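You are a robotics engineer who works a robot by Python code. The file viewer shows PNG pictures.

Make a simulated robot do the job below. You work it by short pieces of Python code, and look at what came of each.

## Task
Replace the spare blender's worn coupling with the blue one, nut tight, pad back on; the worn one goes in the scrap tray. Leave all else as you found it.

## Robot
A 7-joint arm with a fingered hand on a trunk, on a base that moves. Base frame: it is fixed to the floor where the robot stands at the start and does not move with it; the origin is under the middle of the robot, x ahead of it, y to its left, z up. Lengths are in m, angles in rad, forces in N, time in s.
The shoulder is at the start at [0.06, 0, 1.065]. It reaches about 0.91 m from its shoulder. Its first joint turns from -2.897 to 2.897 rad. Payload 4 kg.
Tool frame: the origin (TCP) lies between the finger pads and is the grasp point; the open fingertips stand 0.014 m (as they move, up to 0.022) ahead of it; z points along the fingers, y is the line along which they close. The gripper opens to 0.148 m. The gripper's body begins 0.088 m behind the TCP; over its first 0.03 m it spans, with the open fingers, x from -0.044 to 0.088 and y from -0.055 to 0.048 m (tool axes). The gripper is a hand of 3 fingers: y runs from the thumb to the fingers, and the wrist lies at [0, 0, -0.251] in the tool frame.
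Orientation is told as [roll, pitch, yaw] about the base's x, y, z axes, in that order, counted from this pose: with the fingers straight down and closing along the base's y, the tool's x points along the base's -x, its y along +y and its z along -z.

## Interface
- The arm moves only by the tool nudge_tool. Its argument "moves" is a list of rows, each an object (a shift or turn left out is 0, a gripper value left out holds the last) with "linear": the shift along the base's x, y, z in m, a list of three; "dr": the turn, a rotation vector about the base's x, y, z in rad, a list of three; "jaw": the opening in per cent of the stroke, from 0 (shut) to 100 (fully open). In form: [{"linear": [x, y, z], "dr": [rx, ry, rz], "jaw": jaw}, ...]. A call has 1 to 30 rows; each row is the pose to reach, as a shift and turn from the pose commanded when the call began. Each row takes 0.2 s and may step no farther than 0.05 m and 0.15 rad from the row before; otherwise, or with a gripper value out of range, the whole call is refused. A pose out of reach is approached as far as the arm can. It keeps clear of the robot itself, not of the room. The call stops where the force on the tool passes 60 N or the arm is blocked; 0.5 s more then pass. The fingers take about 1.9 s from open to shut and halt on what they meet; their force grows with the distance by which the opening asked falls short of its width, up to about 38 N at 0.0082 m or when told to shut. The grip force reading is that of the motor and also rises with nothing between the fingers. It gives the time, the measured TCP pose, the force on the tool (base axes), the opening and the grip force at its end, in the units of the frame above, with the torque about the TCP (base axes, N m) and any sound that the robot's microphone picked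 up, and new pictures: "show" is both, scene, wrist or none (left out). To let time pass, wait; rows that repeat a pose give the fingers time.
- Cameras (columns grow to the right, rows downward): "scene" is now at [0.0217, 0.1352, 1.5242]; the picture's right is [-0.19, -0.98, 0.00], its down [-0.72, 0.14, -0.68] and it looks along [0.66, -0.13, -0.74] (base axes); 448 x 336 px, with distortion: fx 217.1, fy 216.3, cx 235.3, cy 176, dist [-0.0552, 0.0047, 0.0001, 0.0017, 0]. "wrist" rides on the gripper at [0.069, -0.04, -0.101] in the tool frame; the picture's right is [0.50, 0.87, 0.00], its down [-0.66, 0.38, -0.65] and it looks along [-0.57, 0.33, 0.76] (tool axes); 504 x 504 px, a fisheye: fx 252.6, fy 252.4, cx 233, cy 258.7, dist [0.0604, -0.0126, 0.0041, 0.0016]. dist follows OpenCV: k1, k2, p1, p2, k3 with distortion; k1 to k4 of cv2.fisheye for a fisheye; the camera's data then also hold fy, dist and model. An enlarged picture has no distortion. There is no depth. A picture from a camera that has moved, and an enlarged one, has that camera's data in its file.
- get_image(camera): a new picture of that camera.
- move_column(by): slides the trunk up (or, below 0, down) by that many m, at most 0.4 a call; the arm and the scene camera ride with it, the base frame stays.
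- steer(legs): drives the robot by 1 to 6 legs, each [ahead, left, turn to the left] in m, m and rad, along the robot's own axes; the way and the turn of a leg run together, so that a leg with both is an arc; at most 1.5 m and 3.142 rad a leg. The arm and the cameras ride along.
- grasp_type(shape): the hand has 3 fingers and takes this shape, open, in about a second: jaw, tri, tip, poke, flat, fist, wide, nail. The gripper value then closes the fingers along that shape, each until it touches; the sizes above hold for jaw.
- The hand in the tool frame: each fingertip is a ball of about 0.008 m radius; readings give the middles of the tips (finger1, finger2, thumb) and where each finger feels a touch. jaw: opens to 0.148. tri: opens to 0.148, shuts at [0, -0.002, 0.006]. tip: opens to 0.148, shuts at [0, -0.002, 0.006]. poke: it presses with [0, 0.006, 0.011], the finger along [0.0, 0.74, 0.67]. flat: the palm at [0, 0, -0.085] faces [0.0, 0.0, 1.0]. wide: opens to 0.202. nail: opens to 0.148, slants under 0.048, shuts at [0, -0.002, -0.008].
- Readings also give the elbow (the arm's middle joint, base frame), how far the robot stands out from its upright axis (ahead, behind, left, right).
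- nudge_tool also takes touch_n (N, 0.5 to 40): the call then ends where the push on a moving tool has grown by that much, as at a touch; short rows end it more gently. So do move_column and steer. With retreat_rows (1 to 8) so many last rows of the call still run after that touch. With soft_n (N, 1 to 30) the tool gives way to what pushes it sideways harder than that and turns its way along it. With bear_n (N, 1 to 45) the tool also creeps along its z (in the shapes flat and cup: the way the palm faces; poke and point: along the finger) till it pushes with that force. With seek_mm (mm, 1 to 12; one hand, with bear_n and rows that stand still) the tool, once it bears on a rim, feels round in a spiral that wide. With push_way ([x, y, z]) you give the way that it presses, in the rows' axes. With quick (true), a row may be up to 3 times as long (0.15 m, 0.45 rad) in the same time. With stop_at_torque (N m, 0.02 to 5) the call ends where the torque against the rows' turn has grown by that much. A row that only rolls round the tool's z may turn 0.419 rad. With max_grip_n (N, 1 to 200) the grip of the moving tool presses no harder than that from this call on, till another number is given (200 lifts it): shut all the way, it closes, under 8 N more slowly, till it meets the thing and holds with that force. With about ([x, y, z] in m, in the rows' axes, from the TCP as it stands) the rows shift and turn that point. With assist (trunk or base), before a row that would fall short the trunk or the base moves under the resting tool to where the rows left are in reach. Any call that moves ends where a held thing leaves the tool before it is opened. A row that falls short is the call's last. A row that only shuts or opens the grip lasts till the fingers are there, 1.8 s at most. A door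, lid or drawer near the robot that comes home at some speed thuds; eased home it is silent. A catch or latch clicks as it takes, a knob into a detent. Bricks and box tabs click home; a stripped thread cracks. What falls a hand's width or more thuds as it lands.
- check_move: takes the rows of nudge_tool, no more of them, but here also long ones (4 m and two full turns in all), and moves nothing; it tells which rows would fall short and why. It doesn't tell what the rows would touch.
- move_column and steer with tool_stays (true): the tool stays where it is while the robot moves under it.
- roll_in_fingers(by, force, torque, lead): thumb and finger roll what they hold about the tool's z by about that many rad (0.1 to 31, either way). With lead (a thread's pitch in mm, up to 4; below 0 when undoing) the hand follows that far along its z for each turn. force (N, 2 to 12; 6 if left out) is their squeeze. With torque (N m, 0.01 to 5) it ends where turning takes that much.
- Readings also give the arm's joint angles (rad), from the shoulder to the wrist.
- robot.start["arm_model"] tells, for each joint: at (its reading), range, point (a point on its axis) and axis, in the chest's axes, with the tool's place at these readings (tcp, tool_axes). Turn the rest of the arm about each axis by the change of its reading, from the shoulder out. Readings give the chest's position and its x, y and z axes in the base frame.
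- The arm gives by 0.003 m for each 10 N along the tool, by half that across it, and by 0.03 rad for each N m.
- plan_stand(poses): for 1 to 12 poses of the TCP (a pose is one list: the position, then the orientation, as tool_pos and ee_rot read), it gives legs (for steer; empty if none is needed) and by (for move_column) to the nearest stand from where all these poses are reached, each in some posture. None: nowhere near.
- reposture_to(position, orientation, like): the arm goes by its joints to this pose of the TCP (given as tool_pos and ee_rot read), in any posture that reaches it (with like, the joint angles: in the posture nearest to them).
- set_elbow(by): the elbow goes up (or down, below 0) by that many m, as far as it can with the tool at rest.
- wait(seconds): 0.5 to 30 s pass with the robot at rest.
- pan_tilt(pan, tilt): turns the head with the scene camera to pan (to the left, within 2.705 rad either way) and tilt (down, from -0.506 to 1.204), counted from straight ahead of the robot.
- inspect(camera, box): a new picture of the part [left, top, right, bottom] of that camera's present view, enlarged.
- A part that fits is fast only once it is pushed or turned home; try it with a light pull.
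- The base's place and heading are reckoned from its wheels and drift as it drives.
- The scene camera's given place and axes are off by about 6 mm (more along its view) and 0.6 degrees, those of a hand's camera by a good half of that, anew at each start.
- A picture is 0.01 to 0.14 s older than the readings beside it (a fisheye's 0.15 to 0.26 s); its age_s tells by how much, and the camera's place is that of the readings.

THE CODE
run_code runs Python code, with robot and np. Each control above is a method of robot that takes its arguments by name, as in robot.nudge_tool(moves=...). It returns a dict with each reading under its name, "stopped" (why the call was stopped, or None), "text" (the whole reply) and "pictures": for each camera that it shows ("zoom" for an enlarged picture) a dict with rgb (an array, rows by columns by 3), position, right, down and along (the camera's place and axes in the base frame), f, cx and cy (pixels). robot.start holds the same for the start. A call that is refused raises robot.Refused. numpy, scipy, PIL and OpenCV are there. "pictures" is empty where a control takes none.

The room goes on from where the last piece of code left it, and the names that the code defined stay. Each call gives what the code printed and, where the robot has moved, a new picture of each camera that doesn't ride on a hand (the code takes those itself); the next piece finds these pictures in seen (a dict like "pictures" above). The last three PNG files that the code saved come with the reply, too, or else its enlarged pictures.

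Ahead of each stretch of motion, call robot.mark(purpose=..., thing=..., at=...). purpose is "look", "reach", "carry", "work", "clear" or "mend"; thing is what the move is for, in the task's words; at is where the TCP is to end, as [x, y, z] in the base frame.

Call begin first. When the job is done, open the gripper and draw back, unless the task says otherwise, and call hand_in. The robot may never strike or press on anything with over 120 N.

Request:
begin()

```text
The code runs in /workdir/runs/start0.
time_s: 0.0
tool_pos: [0.2109, -0.2453, 1.0752]
ee_rot: [0.0, 0.0, 0.0]
wrist_force: [0.9, 0.2, 0.3]
moment: [0.0, -0.05, -0.02]
grip_width: 0.1478
grasp_force: 0.1
shape: jaw
fingertips: [[0.0707, 0.0413, 0.0052], [-0.0712, 0.0414, 0.0055], [0.0005, -0.0818, 0.0061]]
joint angles: [-0.035, -0.326, -0.857, 2.112, -0.257, 1.257, -2.285]
elbow: [-0.0243, -0.0298, 1.3933]
trunk travel left (down, up): [-0.5, 0.09]
robot x, y, heading: [-0.0012, 0.0003, -0.006]
stands out: [0.293, 0.285, 0.324, 0.337]
chest position: [0.0009, -0.0003, 1.0645]
chest axes: [[1.0, 0.0, 0.0], [0.0, 1.0, 0.0], [0.0, 0.0, 1.0]]
head pan, tilt: [-0.19, 0.827]
at 0 s; pictures: scene
```

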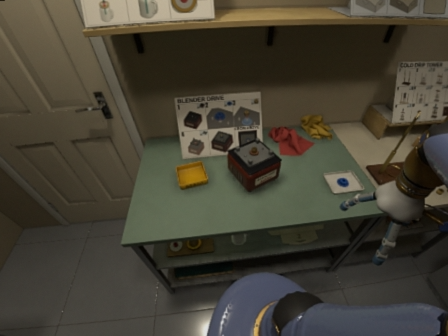

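```python
import cv2, json
from PIL import Image
print(robot.start.keys())
print(robot.start.get('arm_model'))
def save(p,name,scale=1):
    im=Image.fromarray(np.asarray(p['rgb']).astype(np.uint8))
    if scale!=1: im=im.resize((int(im.width*scale),int(im.height*scale)),Image.LANCZOS)
    im.save(name)
r=robot.inspect(camera='scene',box=[170,85,270,165]); save(r['pictures']['zoom'],'a.png'); print(r['text'])
print({k:v for k,v in r['pictures']['zoom'].items() if k!='rgb'}, r['pictures']['zoom']['rgb'].shape)
r=robot.inspect(camera='scene',box=[215,125,295,200]); save(r['pictures']['zoom'],'b.png')
r=robot.inspect(camera='scene',box=[310,155,380,210]); save(r['pictures']['zoom'],'c.png')
```

```text
dict_keys(['stopped', 'text', 'time_s', 'tool_pos', 'ee_rot', 'wrist_force', 'moment', 'grip_width', 'grasp_force', 'shape', 'fingertips', 'joint angles', 'elbow', 'trunk travel left (down, up)', 'robot x, y, heading', 'stands out', 'chest position', 'chest axes', 'head pan, tilt', 'pictures', 'arm_model'])
{'at': [-0.03526, -0.32568, -0.85713, 2.11202, -0.25709, 1.25699, -2.28481], 'range': [[-2.86234, 2.86234], [-1.46608, 2.05949], [-2.56563, 2.56563], [0.03491, 2.56563], [-2.86234, 2.86234], [-2.00713, 2.00713], [-3.00197, 3.00197]], 'point': [[0.06, 0.0, -0.1617], [0.06, 0.0, 0.0002], [0.0278, -0.0012, 0.0959], [-0.0239, -0.0306, 0.3268], [0.0526, -0.1092, 0.3284], [0.2107, -0.2462, 0.2605], [0.2107, -0.2462, 0.1905]], 'axis': [[0.0, 0.0, -1.0], [-0.0353, 0.9994, 0.0], [-0.3196, -0.0113, 0.9475], [0.6927, 0.6795, 0.2418], [0.7188, -0.6229, -0.3087], [0.6549, 0.7557, 0.0], [0.0, -0.0001, -1.0]], 'slides': [False, False, False, False, False, False, False], 'tcp': [0.2107, -0.2462, 0.0098], 'tool_axes': [[-1.0, 0.0, 0.0], [0.0, 1.0, -0.0001], [0.0, -0.0001, -1.0]]}
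4.07 times; it has an f, cx and cy of its own
{'position': array([0.0217, 0.1352, 1.5242]), 'right': array([-0.1893, -0.9819,  0.    ]), 'down': array([-0.7232,  0.1394, -0.6765]), 'along': array([ 0.6642, -0.128 , -0.7365]), 'f': 883.2, 'cx': 287.8, 'cy': 377.5, 'age_s': 0.049} (333, 448, 3)
at 0 s; pictures: a.png, b.png, c.png
```

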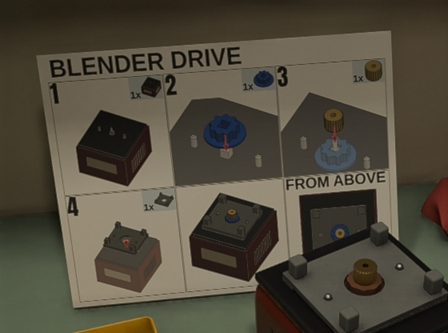

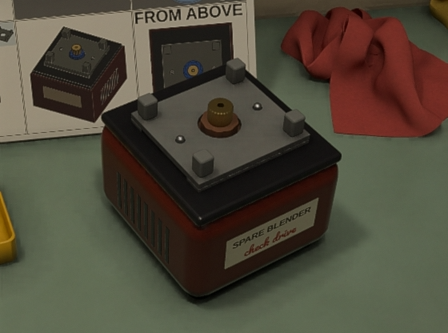

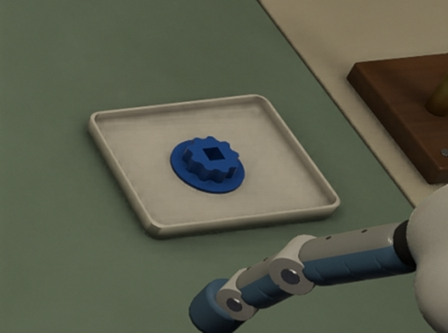

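```python
def zoom(box,name,cam='scene',scale=2):
    r=robot.inspect(camera=cam,box=box); p=r['pictures']['zoom']; save(p,name,scale); return p
z1=zoom([175,95,235,135],'a.png')
z2=zoom([210,92,268,135],'b.png')
z3=zoom([178,122,238,162],'c.png')
```

```text
at 0 s; pictures: a.png, b.png, c.png
```

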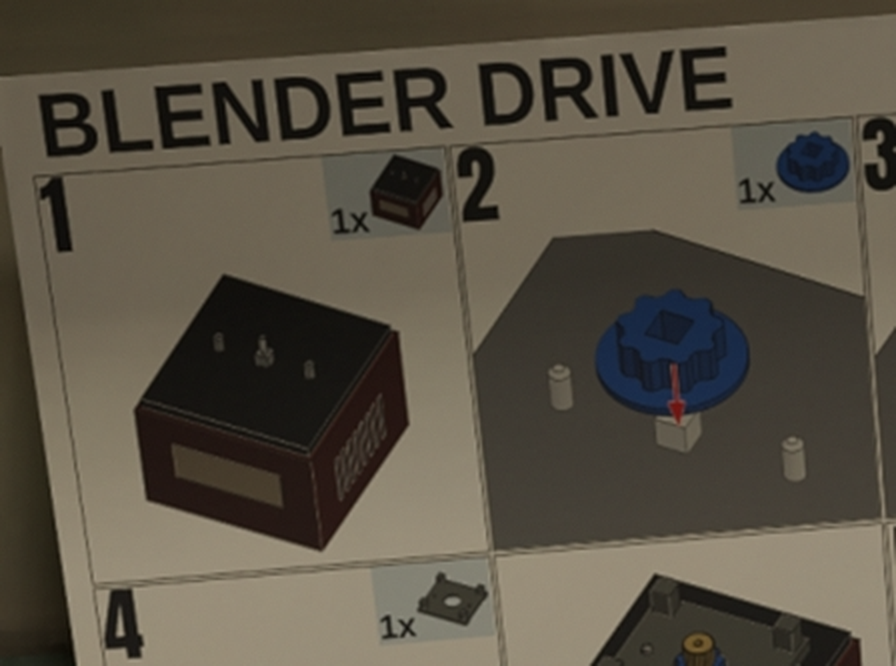

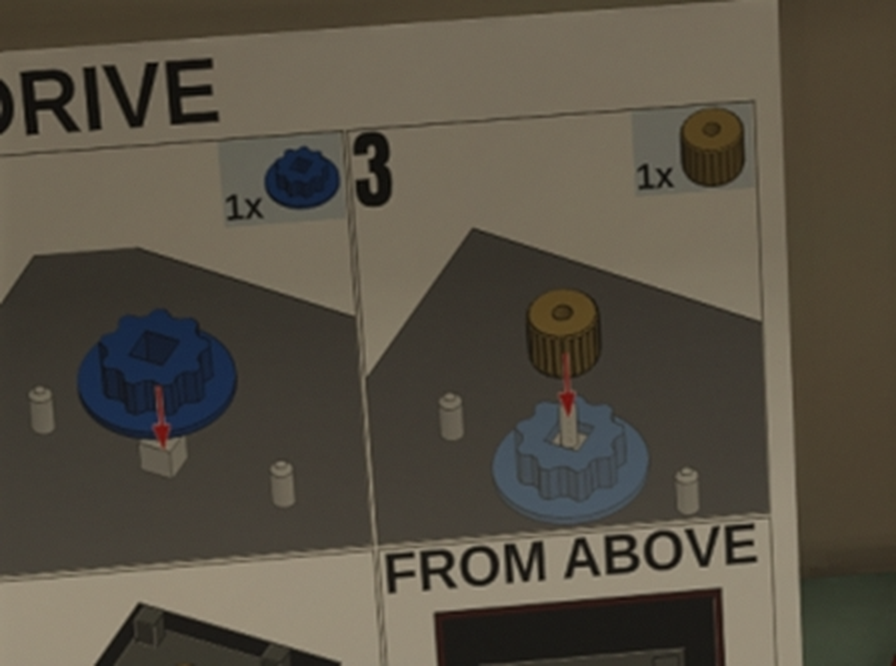

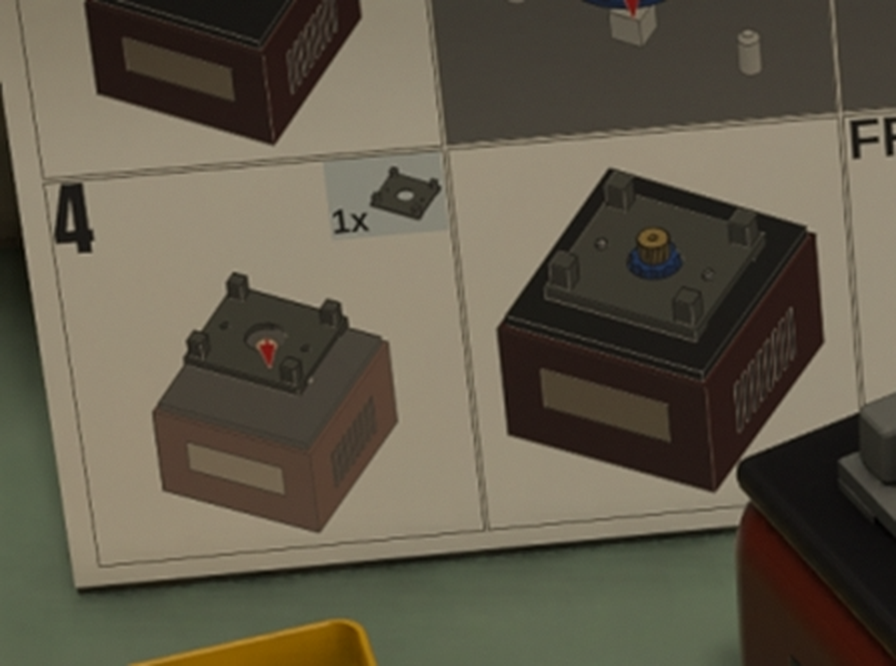

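```python
z4=zoom([228,132,283,174],'a.png')
z5=zoom([160,148,225,198],'b.png')
z6=zoom([110,190,400,300],'c.png')
```

```text
at 0 s; pictures: a.png, b.png, c.png
```

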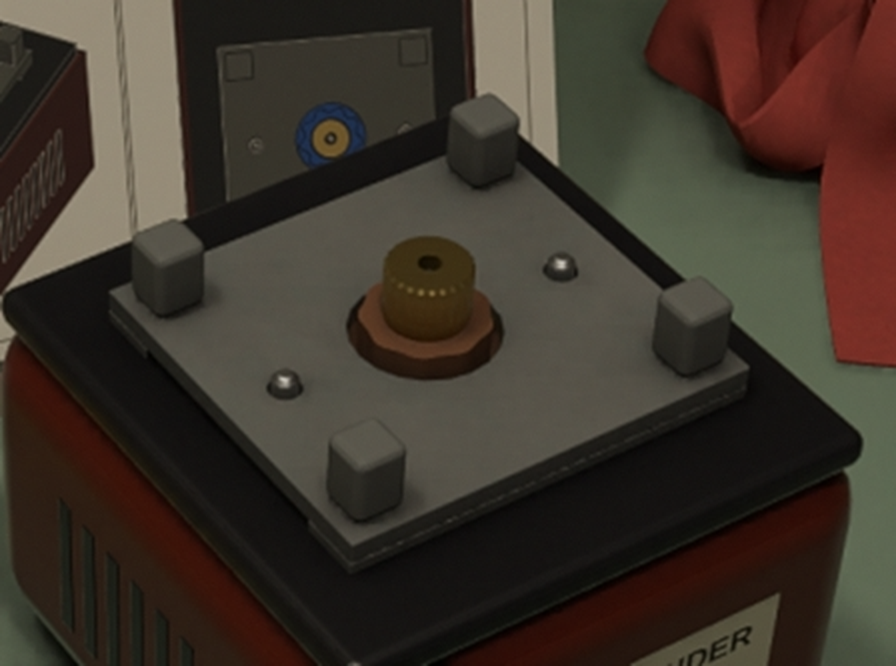

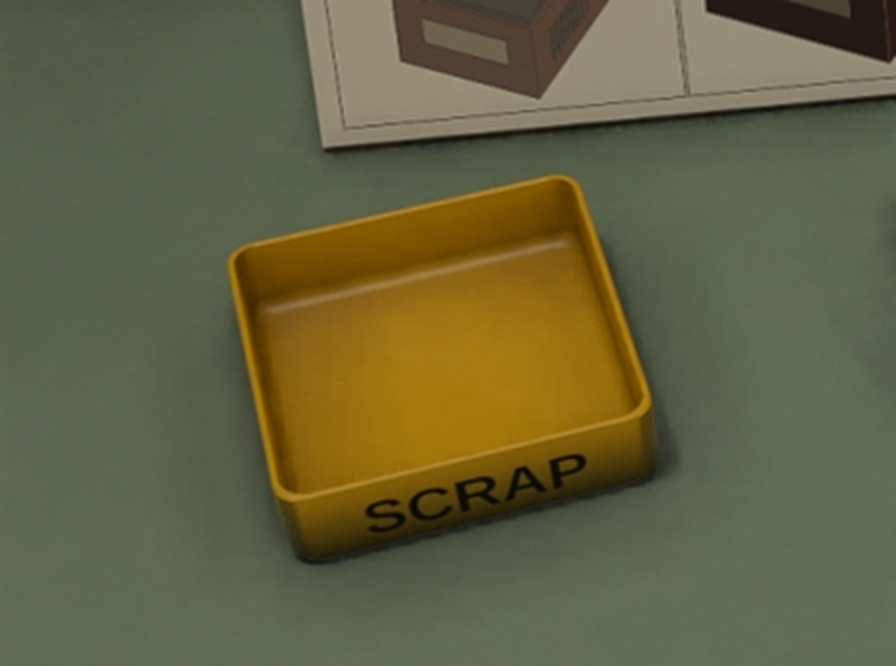

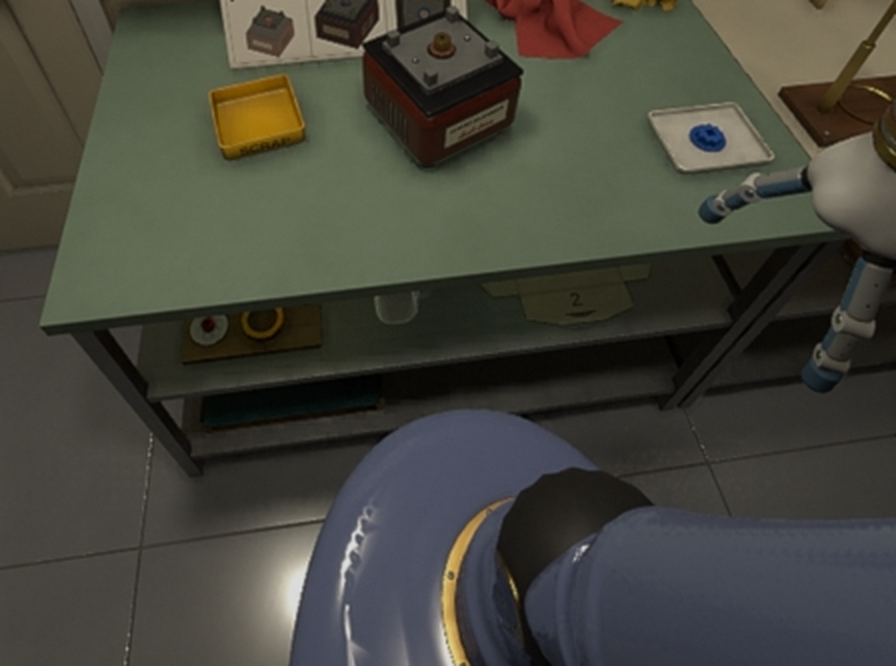

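```python
r=robot.get_image(camera='wrist'); w0=r['pictures']['wrist']; save(w0,'a.png',2)
print({k:v for k,v in w0.items() if k!='rgb'})
r=robot.get_image(camera='scene'); s0=r['pictures']['scene']; save(s0,'b.png',2)
print({k:v for k,v in s0.items() if k!='rgb'})
```

```text
{'position': array([ 0.1437, -0.2857,  1.1748]), 'right': array([-4.984e-01,  8.669e-01, -6.000e-04]), 'down': array([0.6556, 0.3774, 0.6541]), 'along': array([ 0.5673,  0.3255, -0.7564]), 'f': 252.6, 'cx': 233.0, 'cy': 258.7, 'fy': 252.4, 'dist': array([ 0.0604, -0.0126,  0.0041,  0.0016]), 'model': 'fisheye', 'age_s': 0.211}
{'position': array([0.0217, 0.1352, 1.5242]), 'right': array([-0.1893, -0.9819,  0.    ]), 'down': array([-0.7232,  0.1394, -0.6765]), 'along': array([ 0.6642, -0.128 , -0.7365]), 'f': 217.1, 'cx': 235.3, 'cy': 176.0, 'fy': 216.3, 'dist': array([-0.0552,  0.0047,  0.0001,  0.0017,  0.    ]), 'model': 'radial', 'age_s': 0.049}
at 0 s; pictures: a.png, b.png
```

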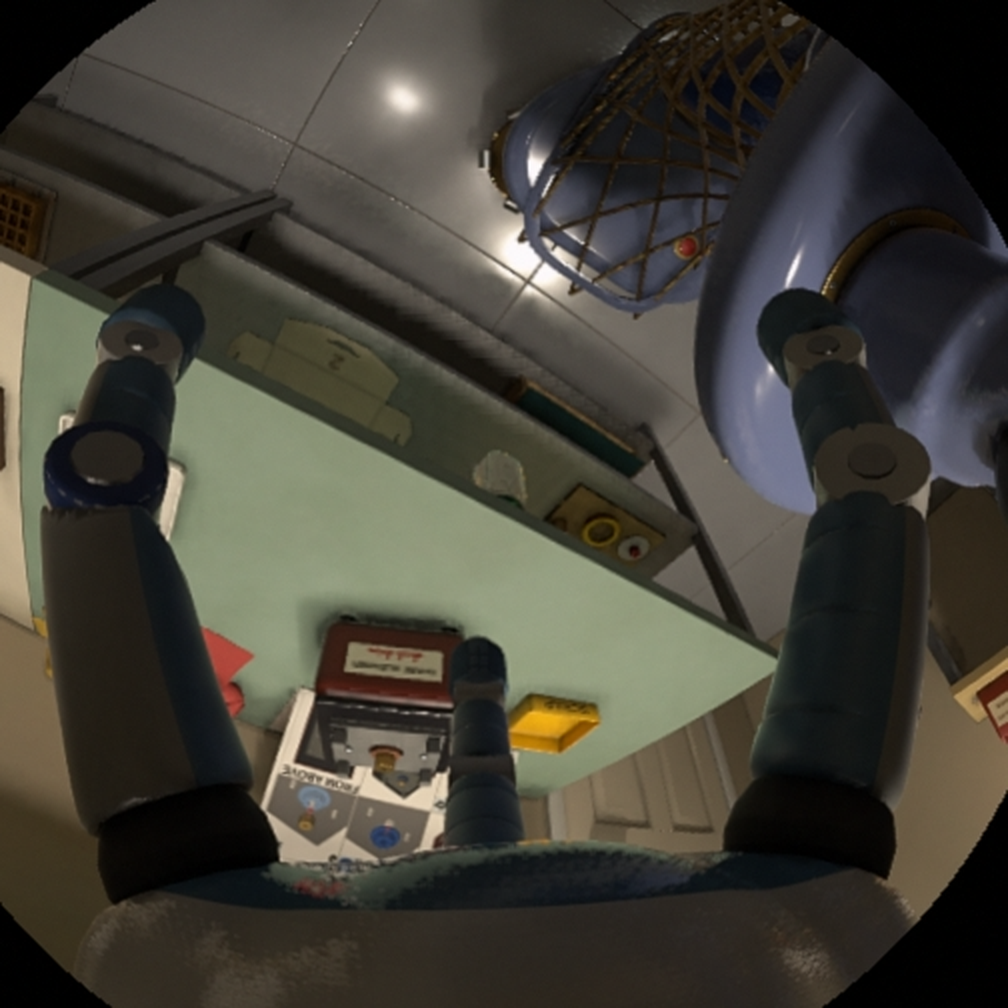

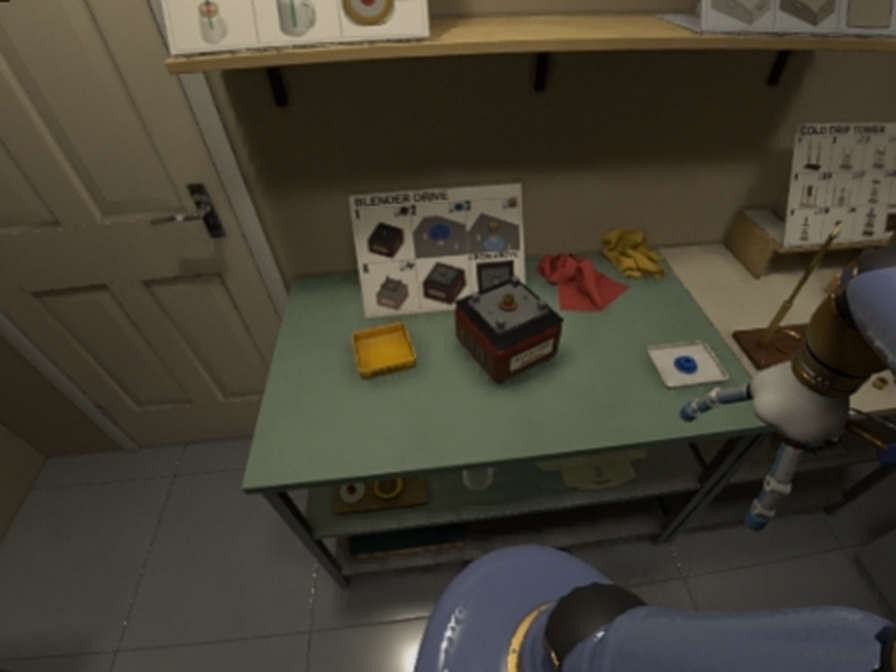

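```python
def ray(p,u,v,scale=1):
    # u,v in pixel coords of saved image (scale)
    u=(u+0.5)/scale-0.5; v=(v+0.5)/scale-0.5
    f=p['f']; fy=p.get('fy',f)
    m=p.get('model')
    if m=='fisheye':
        K=np.array([[f,0,p['cx']],[0,fy,p['cy']],[0,0,1.]])
        xy=cv2.fisheye.undistortPoints(np.array([[[u,v]]],float),K,np.array(p['dist'],float))[0,0]
    elif m=='radial':
        K=np.array([[f,0,p['cx']],[0,fy,p['cy']],[0,0,1.]])
        xy=cv2.undistortPoints(np.array([[[u,v]]],float),K,np.array(p['dist'],float))[0,0]
    else:
        xy=np.array([(u-p['cx'])/f,(v-p['cy'])/fy])
    d=xy[0]*np.array(p['right'])+xy[1]*np.array(p['down'])+np.array(p['along'])
    return np.array(p['position'],float), d/np.linalg.norm(d)
def proj(p,X,scale=1):
    X=np.atleast_2d(np.array(X,float))-np.array(p['position'])
    c=np.stack([X@np.array(p['right']),X@np.array(p['down']),X@np.array(p['along'])],1)
    f=p['f']; fy=p.get('fy',f); K=np.array([[f,0,p['cx']],[0,fy,p['cy']],[0,0,1.]])
    m=p.get('model')
    if m=='fisheye':
        uv=cv2.fisheye.projectPoints(c[None],np.zeros(3),np.zeros(3),K,np.array(p['dist'],float))[0].reshape(-1,2)
    elif m=='radial':
        uv=cv2.projectPoints(c,np.zeros(3),np.zeros(3),K,np.array(p['dist'],float))[0].reshape(-1,2)
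    else:
        uv=np.stack([f*c[:,0]/c[:,2]+p['cx'],fy*c[:,1]/c[:,2]+p['cy']],1)
    return (uv+0.5)*scale-0.5
def tri(rays):
    A=np.zeros((3,3));b=np.zeros(3)
    for o,d in rays:
        M=np.eye(3)-np.outer(d,d);A+=M;b+=M@o
    X=np.linalg.solve(A,b)
    return X,[np.linalg.norm(np.cross(X-o,d)) for o,d in rays]
def onz(p,u,v,z,scale=1):
    o,d=ray(p,u,v,scale); return o+d*(z-o[2])/d[2]
np.set_printoptions(precision=4,suppress=True)
zw=zoom([148,305,238,395],'a.png',cam='wrist')
print({k:v for k,v in zw.items() if k!='rgb'}, zw['rgb'].shape)
zw2=zoom([235,330,315,410],'b.png',cam='wrist')
print({k:v for k,v in z4.items() if k!='rgb'}, z4['rgb'].shape)
```

```text
{'position': array([ 0.1437, -0.2857,  1.1748]), 'right': array([-0.4984,  0.8669, -0.0006]), 'down': array([0.6556, 0.3774, 0.6541]), 'along': array([ 0.5673,  0.3255, -0.7564]), 'f': 1187.3, 'cx': 464.4, 'cy': -219.8, 'age_s': 0.211} (504, 504, 3)
{'position': array([0.0217, 0.1352, 1.5242]), 'right': array([-0.1893, -0.9819,  0.    ]), 'down': array([-0.7232,  0.1394, -0.6765]), 'along': array([ 0.6642, -0.128 , -0.7365]), 'f': 1707.0, 'cx': 64.6, 'cy': 348.4, 'age_s': 0.049} (333, 448, 3)
at 0 s; pictures: a.png, b.png
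```

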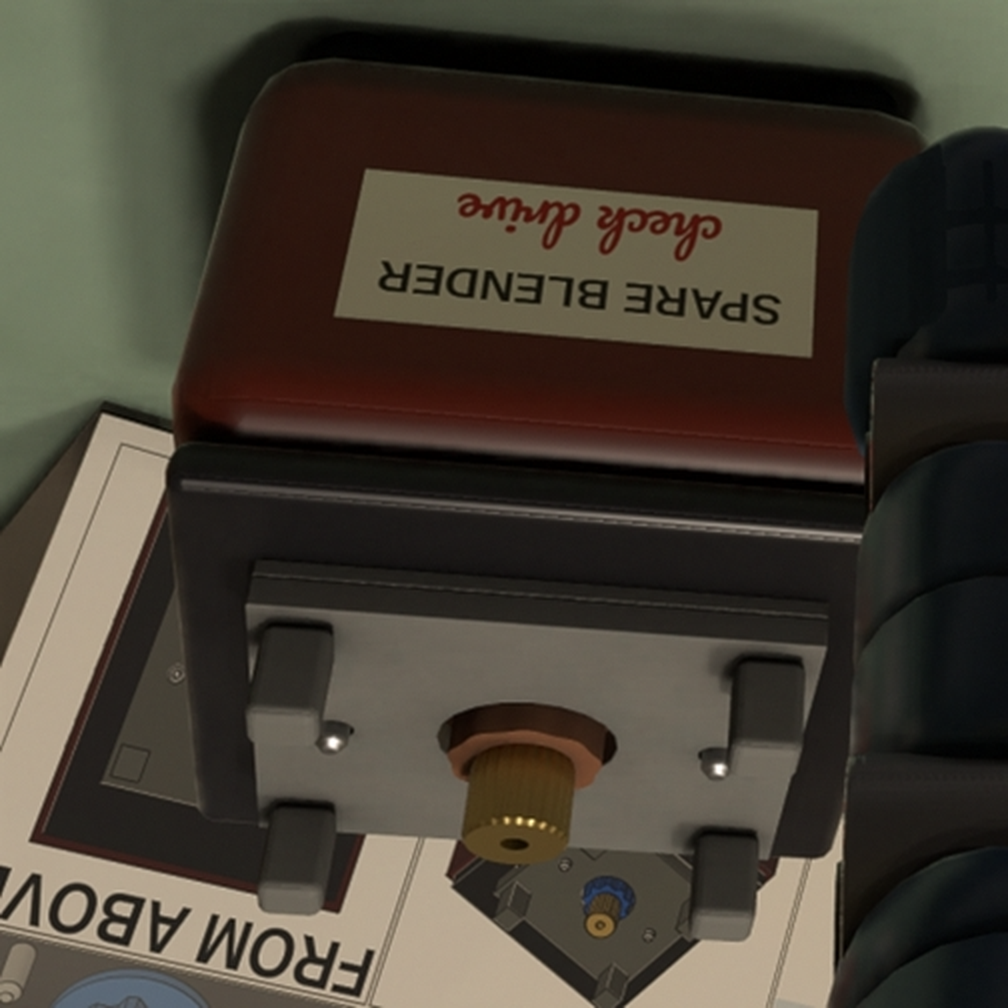

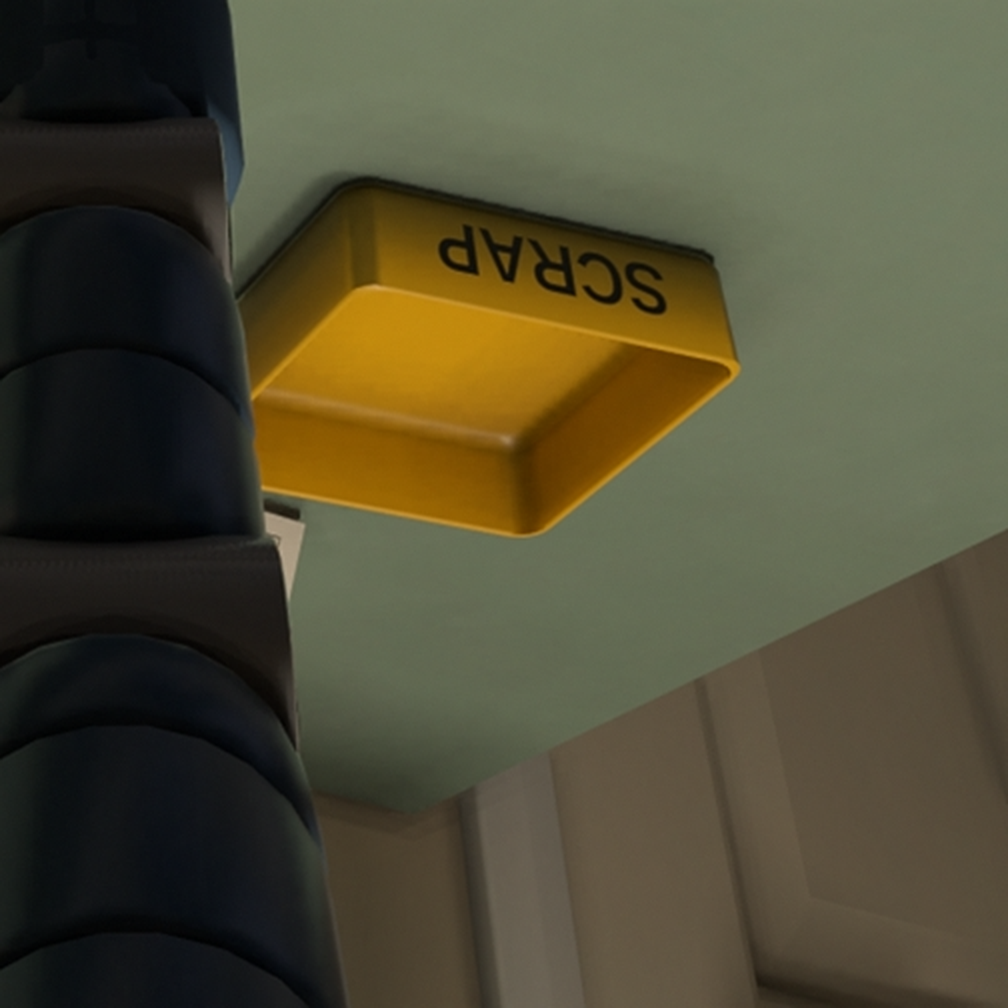

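```python
P={'nut':((430,262),(514,844)),'pinL':((285,378),(716,769)),'pinR':((561,262),(334,743)),
'postNL':((367,440),(766,750)),'postNR':((695,298),(284,716)),'postFL':((167,240),(723,930)),'postFR':((483,112),(289,903)),
'cNL':((354,549),(826,646)),'cNR':((747,369),(246,604))}
T={}
for k,(a,b) in P.items():
    X,e=tri([ray(z4,*a,2),ray(zw,*b,2)]);T[k]=X;print(k,X,np.round(e,4))
for a,b in [((283,497),(738,367)),((648,408),(372,287)),((232,255),(530,535)),((305,560),(712,258)),((652,478),(365,181))]:
    print(tri([ray(z5,*a,2),ray(zw2,*b,2)]))
print('table corner',tri([ray(s0,243,487,2),ray(w0,778,657,2)]))
```

```text
nut [ 0.6863 -0.0765  0.9501] [0.0088 0.0088]
pinL [ 0.6708 -0.0344  0.9305] [0.0087 0.0087]
pinR [ 0.701  -0.1181  0.9311] [0.0088 0.0088]
postNL [ 0.6267 -0.0442  0.9452] [0.0072 0.0072]
postNR [ 0.6634 -0.1417  0.9449] [0.0076 0.0076]
postFL [ 0.7098 -0.0111  0.9492] [0.0093 0.0093]
postFR [ 0.747  -0.1078  0.9489] [0.0095 0.0095]
cNL [ 0.6097 -0.038   0.9265] [0.0085 0.0085]
cNR [ 0.6554 -0.1563  0.9263] [0.0088 0.0088]
(array([0.6538, 0.2519, 0.8263]), [np.float64(0.008932324240838101), np.float64(0.008932324240838084)])
(array([0.6682, 0.1325, 0.8271]), [np.float64(0.008163497933911343), np.float64(0.008163497933911296)])
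(array([0.7694, 0.2662, 0.8276]), [np.float64(0.010550860352404018), np.float64(0.010550860352404007)])
(array([0.654 , 0.251 , 0.7934]), [np.float64(0.008788790682331986), np.float64(0.008788790682332077)])
(array([0.6671, 0.1342, 0.7946]), [np.float64(0.009179817141104392), np.float64(0.009179817141104574)])
table corner (array([0.4489, 0.487 , 0.7721]), [np.float64(0.0030956238754121543), np.float64(0.0030956238754122076)])
at 0 s; pictures: none, as the robot has not moved
```

```python
zt=0.785
for uv in [(243,487),(500,462),(740,430),(290,279),(660,248)]:
    print(uv,onz(s0,*uv,zt,2))
print('blue',onz(s0,686,364,zt+0.01,2))
print('dish',[onz(s0,*uv,zt+0.01,2) for uv in [(648,347),(704,341),(728,378),(668,387)]])
print('sheet bottom',onz(s0,365,318,zt,2),onz(s0,526,300,zt,2))
def onx(p,u,v,x,scale=1):
    o,d=ray(p,u,v,scale); return o+d*(x-o[0])/d[0]
for x in (1.0,1.05,1.1):
    print(x,'shelf back',onx(s0,540,15,x,2),'bracket',onx(s0,540,90,x,2))
for z in (1.3,1.35,1.4):
    print(z,'shelf front',onz(s0,540,36,z,2),onz(s0,168,62,z,2))
poses=[[0.686,-0.076,0.93,0,0,0.35],[0.686,-0.076,1.02,0,0,0.35],[0.72,0.2,0.81,0,0,0.35],[0.55,-0.43,0.80,0,0,0.35]]
print(robot.plan_stand(poses=poses)['text'])
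zs=zoom([200,0,330,70],'a.png')
zb=zoom([325,168,361,196],'b.png')
```

```text
(243, 487) [0.4381 0.4807 0.785 ]
(500, 462) [0.4025 0.0066 0.785 ]
(740, 430) [ 0.376  -0.4859  0.785 ]
(290, 279) [1.0573 0.449  0.785 ]
(660, 248) [ 1.0026 -0.6339  0.785 ]
blue [ 0.5532 -0.4596  0.795 ]
dish [array([ 0.6186, -0.3985,  0.795 ]), array([ 0.6114, -0.5404,  0.795 ]), array([ 0.4974, -0.5314,  0.795 ]), array([ 0.5004, -0.3868,  0.795 ])]
sheet bottom [0.8544 0.2457 0.785 ] [ 0.8443 -0.1689  0.785 ]
1.0 shelf back [ 1.     -0.1869  1.372 ] bracket [ 1.     -0.202   1.2376]
1.05 shelf back [ 1.05   -0.2033  1.3642] bracket [ 1.05   -0.2192  1.223 ]
1.1 shelf back [ 1.1    -0.2198  1.3564] bracket [ 1.1    -0.2365  1.2083]
1.3 shelf front [ 1.1929 -0.2551  1.3   ] [1.1796 0.5747 1.3   ]
1.35 shelf front [ 0.9317 -0.168   1.35  ] [0.9214 0.4767 1.35  ]
1.4 shelf front [ 0.6705 -0.081   1.4   ] [0.6632 0.3787 1.4   ]
legs: [[0.15, 0.0, 0.0]]
by: 0.0
at 0 s; pictures: scene, a.png, b.png
```

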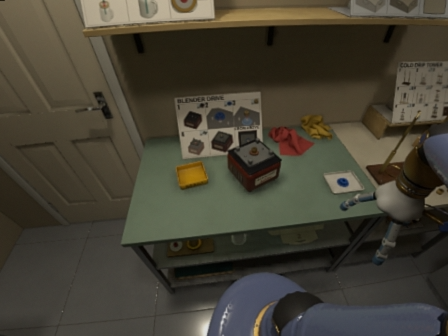

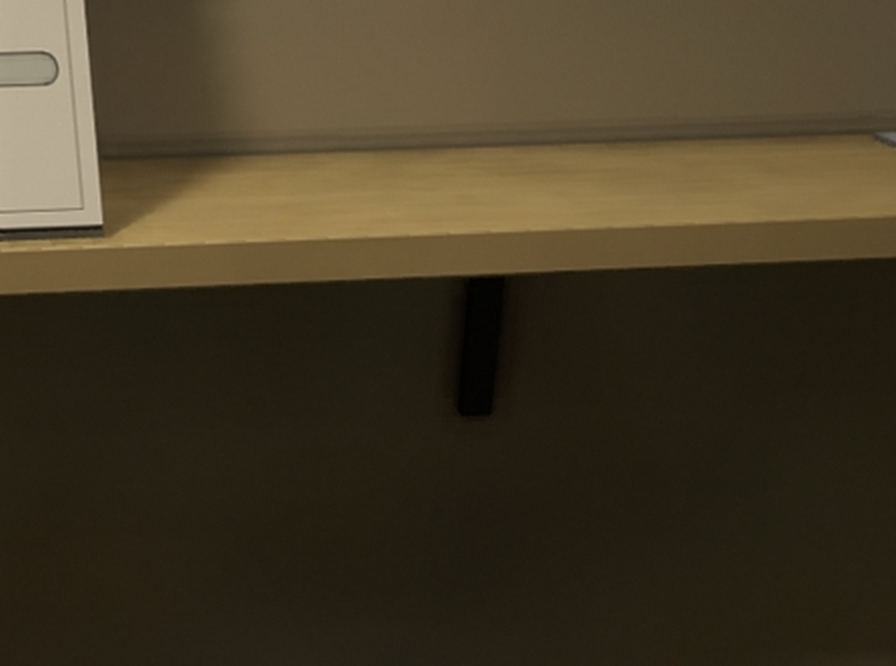

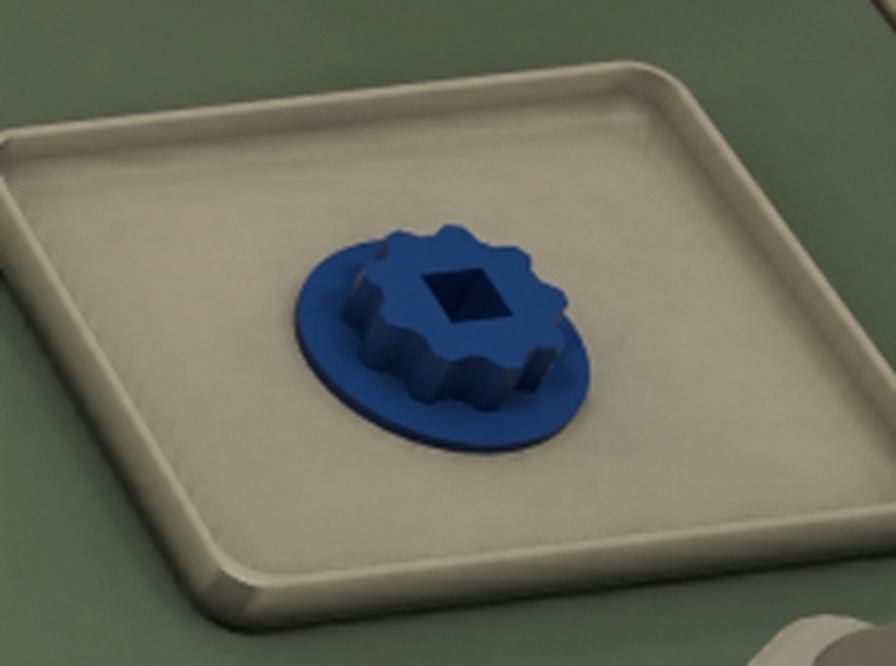

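```python
from scipy.spatial.transform import Rotation as Rot
from scipy.optimize import least_squares
AM=robot.start['arm_model']
q0=np.array(AM['at']); PT=np.array(AM['point']); AX=np.array(AM['axis']); AX/=np.linalg.norm(AX,axis=1)[:,None]; RG=np.array(AM['range'])
def fk(q):
    R=np.eye(3); t=np.zeros(3); pts=[]
    for i in range(7):
        pts.append(R@PT[i]+t)
        Ri=Rot.from_rotvec(AX[i]*(q[i]-q0[i])).as_matrix()
        t=t+R@(PT[i]-Ri@PT[i]); R=R@Ri
    return R@np.array(AM['tcp'])+t, R@np.array(AM['tool_axes']).T, np.array(pts)
for q4 in (0.035,0.3,0.5,0.8):
    q=q0.copy(); q[3]=q4; _,_,pts=fk(q); print(q4,np.linalg.norm(pts[5]-pts[1]))
print('legs',onz(s0,345,583,0,2),onz(s0,660,541,0,2))
print('wrist legs',onz(w0,283,198,0,2),onz(w0,645,428,0,2))
print('robot base front', [onz(w0,u,v,0.1,2) for u,v in [(490,160),(520,100),(510,205)]])
for d in (0.08,0.1,0.12,0.15):
    sh=np.array([0.06+d,0,1.065])
    print(d,[round(float(np.linalg.norm(np.array(p)+[0,0,0.251]-sh)),3) for p in [(0.686,-0.076,0.93),(0.686,-0.076,1.02),(0.71,0.19,0.81),(0.553,-0.46,0.80),(0.553,-0.46,0.9)]])
```

```text
0.035 0.6611846709945501
0.3 0.6635132368378928
0.5 0.6575662114056785
0.8 0.636368197627024
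legs [0.4725 0.4663 0.    ] [ 0.4024 -0.6012  0.    ]
wrist legs [ 0.4185 -0.5946  0.    ] [0.4931 0.4839 0.    ]
robot base front [array([ 0.142 , -0.2357,  0.1   ]), array([ 0.0113, -0.2482,  0.1   ]), array([ 0.1991, -0.1558,  0.1   ])]
0.08 [0.563, 0.588, 0.601, 0.618, 0.624]
0.1 [0.544, 0.57, 0.582, 0.605, 0.611]
0.12 [0.525, 0.552, 0.563, 0.592, 0.598]
0.15 [0.496, 0.524, 0.535, 0.574, 0.58]
at 0 s; pictures: none, as the robot has not moved
```

```python
robot.mark(purpose='reach',thing='pad on the spare blender',at=[0.311,-0.245,1.075])
r=robot.steer(legs=[[0.10,0,0]]); print(r['text']); last=r
s1=r['pictures']['scene']
def box_around(p,X,half):
    uv=proj(p,X)[0]; return [int(round(uv[0]-half[0])),int(round(uv[1]-half[1])),int(round(uv[0]+half[0])),int(round(uv[1]+half[1]))]
zs1=zoom(box_around(s1,[0.686,-0.076,0.925],(32,24)),'a.png')
w1=robot.get_image(camera='wrist')['pictures']['wrist']
zw1=zoom(box_around(w1,[0.686,-0.076,0.925],(48,48)),'b.png',cam='wrist')
zb1=zoom(box_around(s1,[0.553,-0.46,0.795],(24,18)),'c.png')
```

```text
time_s: 1.5
tool_pos: [0.3141, -0.2466, 1.0744]
ee_rot: [0.0, 0.0, 0.003]
wrist_force: [-0.4, 0.9, 0.0]
moment: [0.0, 0.01, -0.01]
grip_width: 0.1478
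grasp_force: 0.0
shape: jaw
fingertips: [[0.0707, 0.0413, 0.0052], [-0.0712, 0.0414, 0.0055], [0.0005, -0.0818, 0.0061]]
joint angles: [-0.035, -0.326, -0.857, 2.112, -0.257, 1.257, -2.285]
elbow: [0.0794, -0.029, 1.3912]
trunk travel left (down, up): [-0.5, 0.09]
robot x, y, heading: [0.1042, 0.0004, -0.002]
stands out: [0.294, 0.318, 0.324, 0.337]
chest position: [0.1014, 0.0002, 1.0651]
chest axes: [[1.0, 0.0028, -0.0004], [-0.0028, 1.0, 0.0], [0.0004, 0.0, 1.0]]
head pan, tilt: [-0.19, 0.827]
at 2 s; pictures: scene, a.png, b.png, c.png
```

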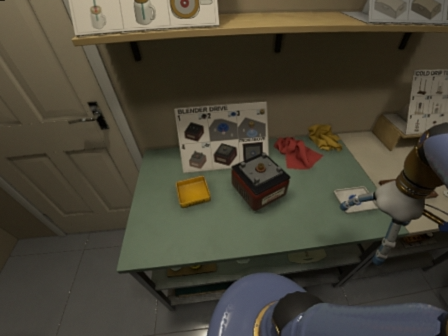

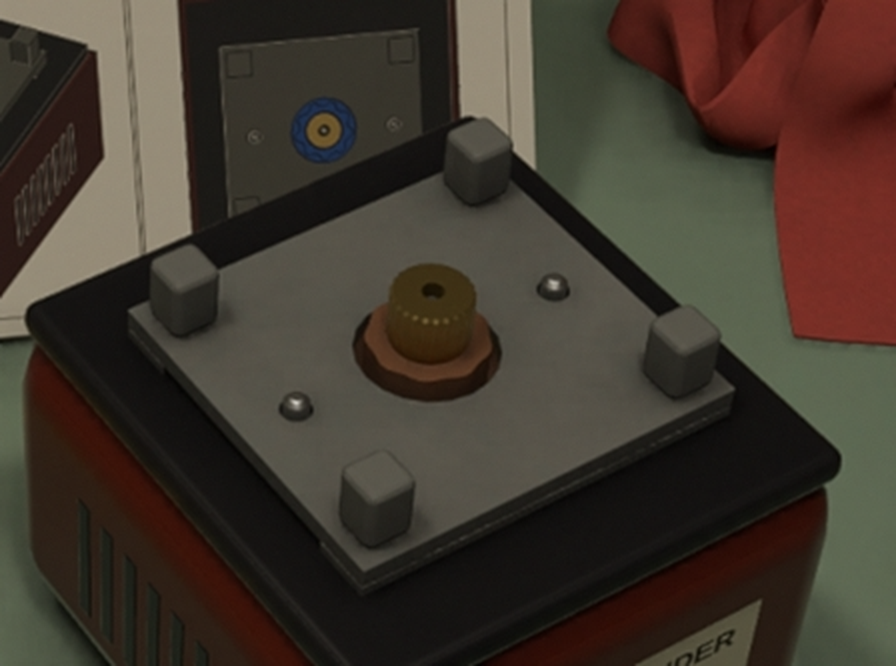

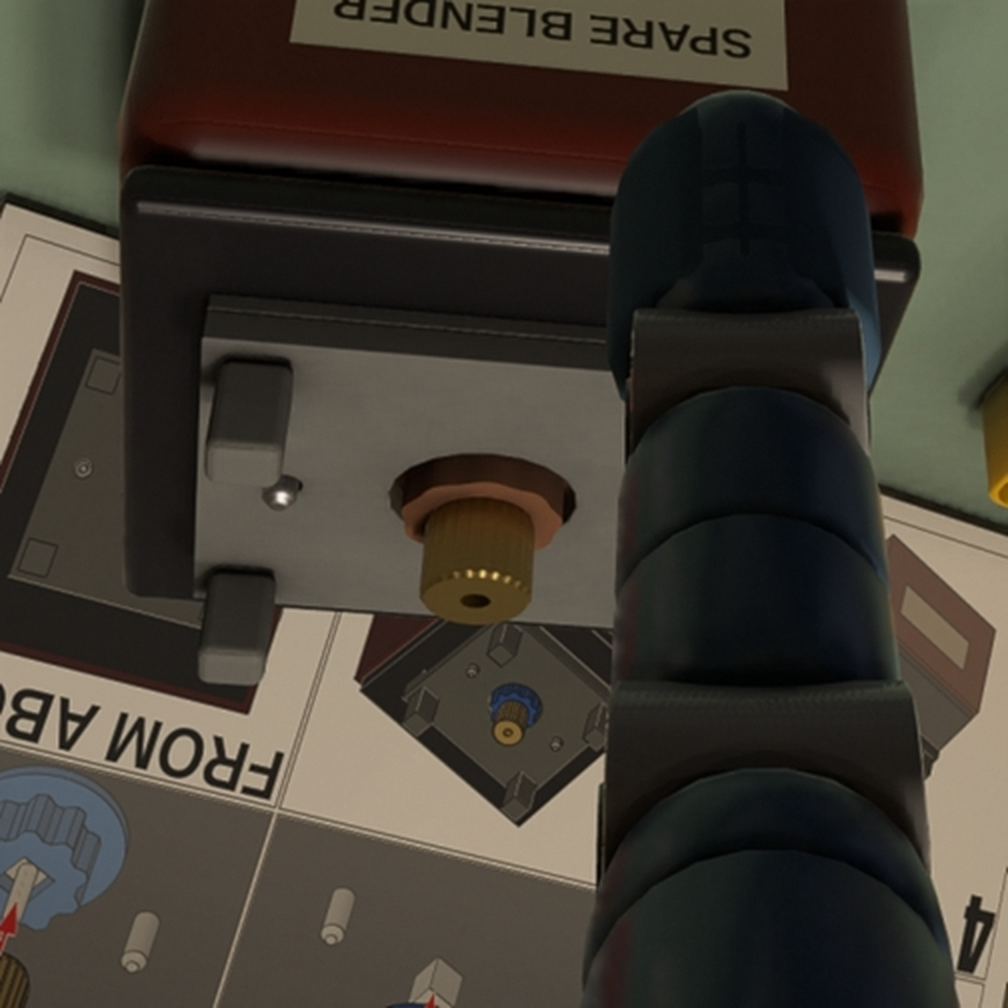

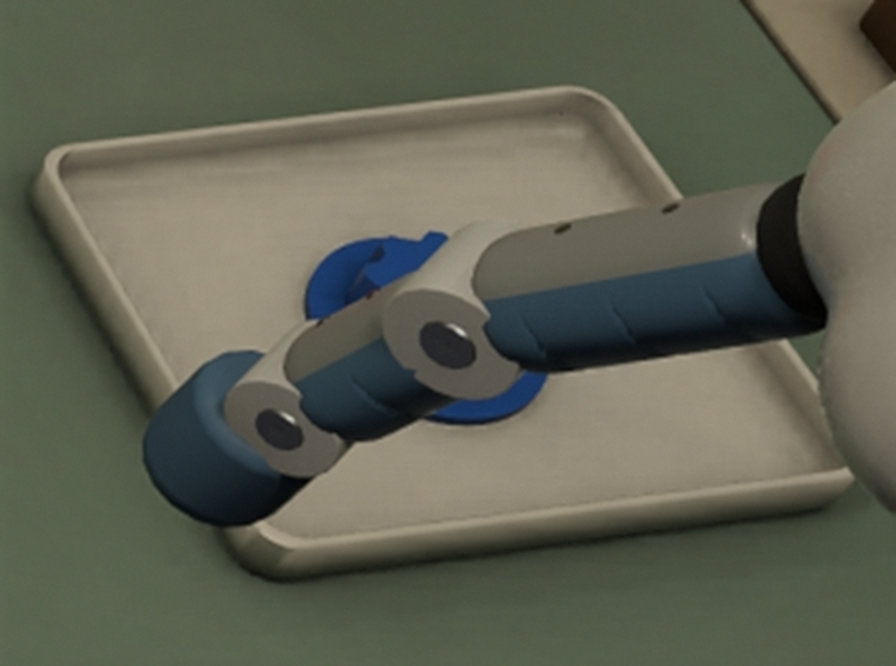

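```python
from scipy.interpolate import PchipInterpolator, CubicSpline
R0=np.diag([-1.,1.,-1.])
def Rtool(r): return Rot.from_euler('xyz',r['ee_rot']).as_matrix()@R0
cor=[onz(zs1,*uv,0.926,2) for uv in [(366,570),(733,389),(128,311)]]
print(cor); e1=cor[0]-cor[1]; e2=cor[2]-cor[0]
print(np.linalg.norm(e1),np.degrees(np.arctan2(e1[1],e1[0]))-90,np.linalg.norm(e2),np.degrees(np.arctan2(e2[1],e2[0])))
pl=onz(zs1,296,403,0.93,2); pr=onz(zs1,553,284,0.93,2); print(pl,pr,np.degrees(np.arctan2(*(pl-pr)[1::-1]))-90)
cmd={'p':np.array(last['tool_pos']),'R':Rot.from_euler('xyz',last['ee_rot'])}
def Rz(a): return Rot.from_rotvec([0,0,a])
def path_rows(wps,yaw=None,jaw=None,jaw0=None,step=0.035,rstep=0.12,R=None,nmin=2,turn_by=1.0,ease=True):
    pts=np.array([cmd['p']]+[np.array(w,float) for w in wps])
    s=np.r_[0,np.cumsum(np.maximum(np.linalg.norm(np.diff(pts,axis=0),axis=1),1e-6))]
    f=PchipInterpolator(s,pts,axis=0)
    ss=np.linspace(0,s[-1],400); pp=f(ss); al=np.r_[0,np.cumsum(np.linalg.norm(np.diff(pp,axis=0),axis=1))]; L=al[-1]
    Rt=R if R is not None else (cmd['R'] if yaw is None else Rz(yaw))
    rv=(Rt*cmd['R'].inv()).as_rotvec()
    k=1.35 if ease else 1.0
    n=int(max(nmin,np.ceil(k*L/step),np.ceil(k*np.linalg.norm(rv)/turn_by/rstep)))
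    t=np.arange(1,n+1)/n
    u=(0.3*t+0.7*(3*t**2-2*t**3)) if ease else t
    rows=[]
    for ui in u:
        p=f(np.interp(ui*L,al,ss)) if L>1e-5 else pts[-1]
        row={'linear':[float(x) for x in p-cmd['p']],'dr':[float(x) for x in rv*min(1,ui/turn_by)]}
        if jaw is not None: row['jaw']=float(jaw)
        rows.append(row)
    return rows,pts[-1],Rt
LOG=[]
def brief(r):
    print({k:r.get(k) for k in ['stopped','time_s','tool_pos','ee_rot','wrist_force','moment','grip_width','grasp_force']})
def go(wps,yaw=None,jaw=None,step=0.035,R=None,nmin=2,turn_by=1.0,ease=True,hold=0,full=False,**kw):
    global last
    rows,p,Rt=path_rows(wps,yaw,jaw,step=step,R=R,nmin=nmin,turn_by=turn_by,ease=ease)
    rows+= [rows[-1]]*hold
    r=robot.nudge_tool(moves=rows,**kw); last=r; LOG.append(r)
    if r['stopped'] is None and 'bear_n' not in kw and 'soft_n' not in kw: cmd['p']=p; cmd['R']=Rt
    else: cmd['p']=np.array(r['tool_pos']); cmd['R']=Rt if r['stopped'] is None else Rot.from_euler('xyz',r['ee_rot'])
    if full: print(r['text'])
    else: brief(r)
    return r
rows,_,_=path_rows([[0.58,-0.125,1.045],[0.686,-0.076,0.99],[0.686,-0.076,0.93]],yaw=0.36)
print(len(rows)); print(robot.check_move(moves=rows)['text'])
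```

```text
[array([ 0.6057, -0.0322,  0.926 ]), array([ 0.6502, -0.1483,  0.926 ]), array([0.7114, 0.01  , 0.926 ])]
0.12434912936473999 20.989214932288107 0.11380846721795955 21.815672898560145
[ 0.664  -0.0272  0.93  ] [ 0.6956 -0.1099  0.93  ] 20.93347500501848
19
every row is in reach
fingertips at the last pose, as now bent (base frame): [[0.605, -0.061, 0.924], [0.738, -0.011, 0.924], [0.715, -0.152, 0.924]]
at 2 s; pictures: scene
```

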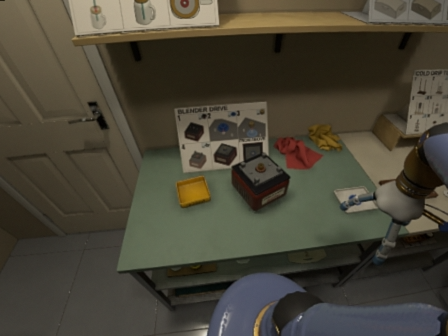

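```python
robot.mark(purpose='reach',thing='pad',at=[0.686,-0.076,0.93])
r=go([[0.615,-0.108,1.025]],yaw=0.36,full=True)
def wshot(): return robot.get_image(camera='wrist')['pictures']['wrist']
w2=wshot(); save(w2,'a.png',2)
zw2=zoom(box_around(w2,[0.686,-0.076,0.93],(85,85)),'b.png',cam='wrist')
```

```text
time_s: 4.6
tool_pos: [0.614, -0.1065, 1.0262]
ee_rot: [0.002, 0.009, 0.36]
wrist_force: [-0.7, -0.2, -0.5]
moment: [0.04, 0.01, 0.01]
grip_width: 0.1478
grasp_force: 0.0
shape: jaw
fingertips: [[0.0707, 0.0413, 0.0052], [-0.0712, 0.0414, 0.0055], [0.0005, -0.0818, 0.0061]]
joint angles: [-0.209, 0.414, -0.588, 1.602, 0.239, 1.204, -2.353]
elbow: [0.3244, 0.016, 1.3614]
joints allow a turn about the tool's z of: [5.934, -0.698]
trunk travel left (down, up): [-0.5, 0.09]
robot x, y, heading: [0.1038, 0.0004, -0.002]
stands out: [0.576, 0.318, 0.324, 0.261]
chest position: [0.1025, -0.0005, 1.0646]
chest axes: [[1.0, 0.0028, 0.0001], [-0.0028, 1.0, 0.0], [-0.0001, 0.0, 1.0]]
head pan, tilt: [-0.19, 0.827]
at 5 s; pictures: scene, a.png, b.png
```

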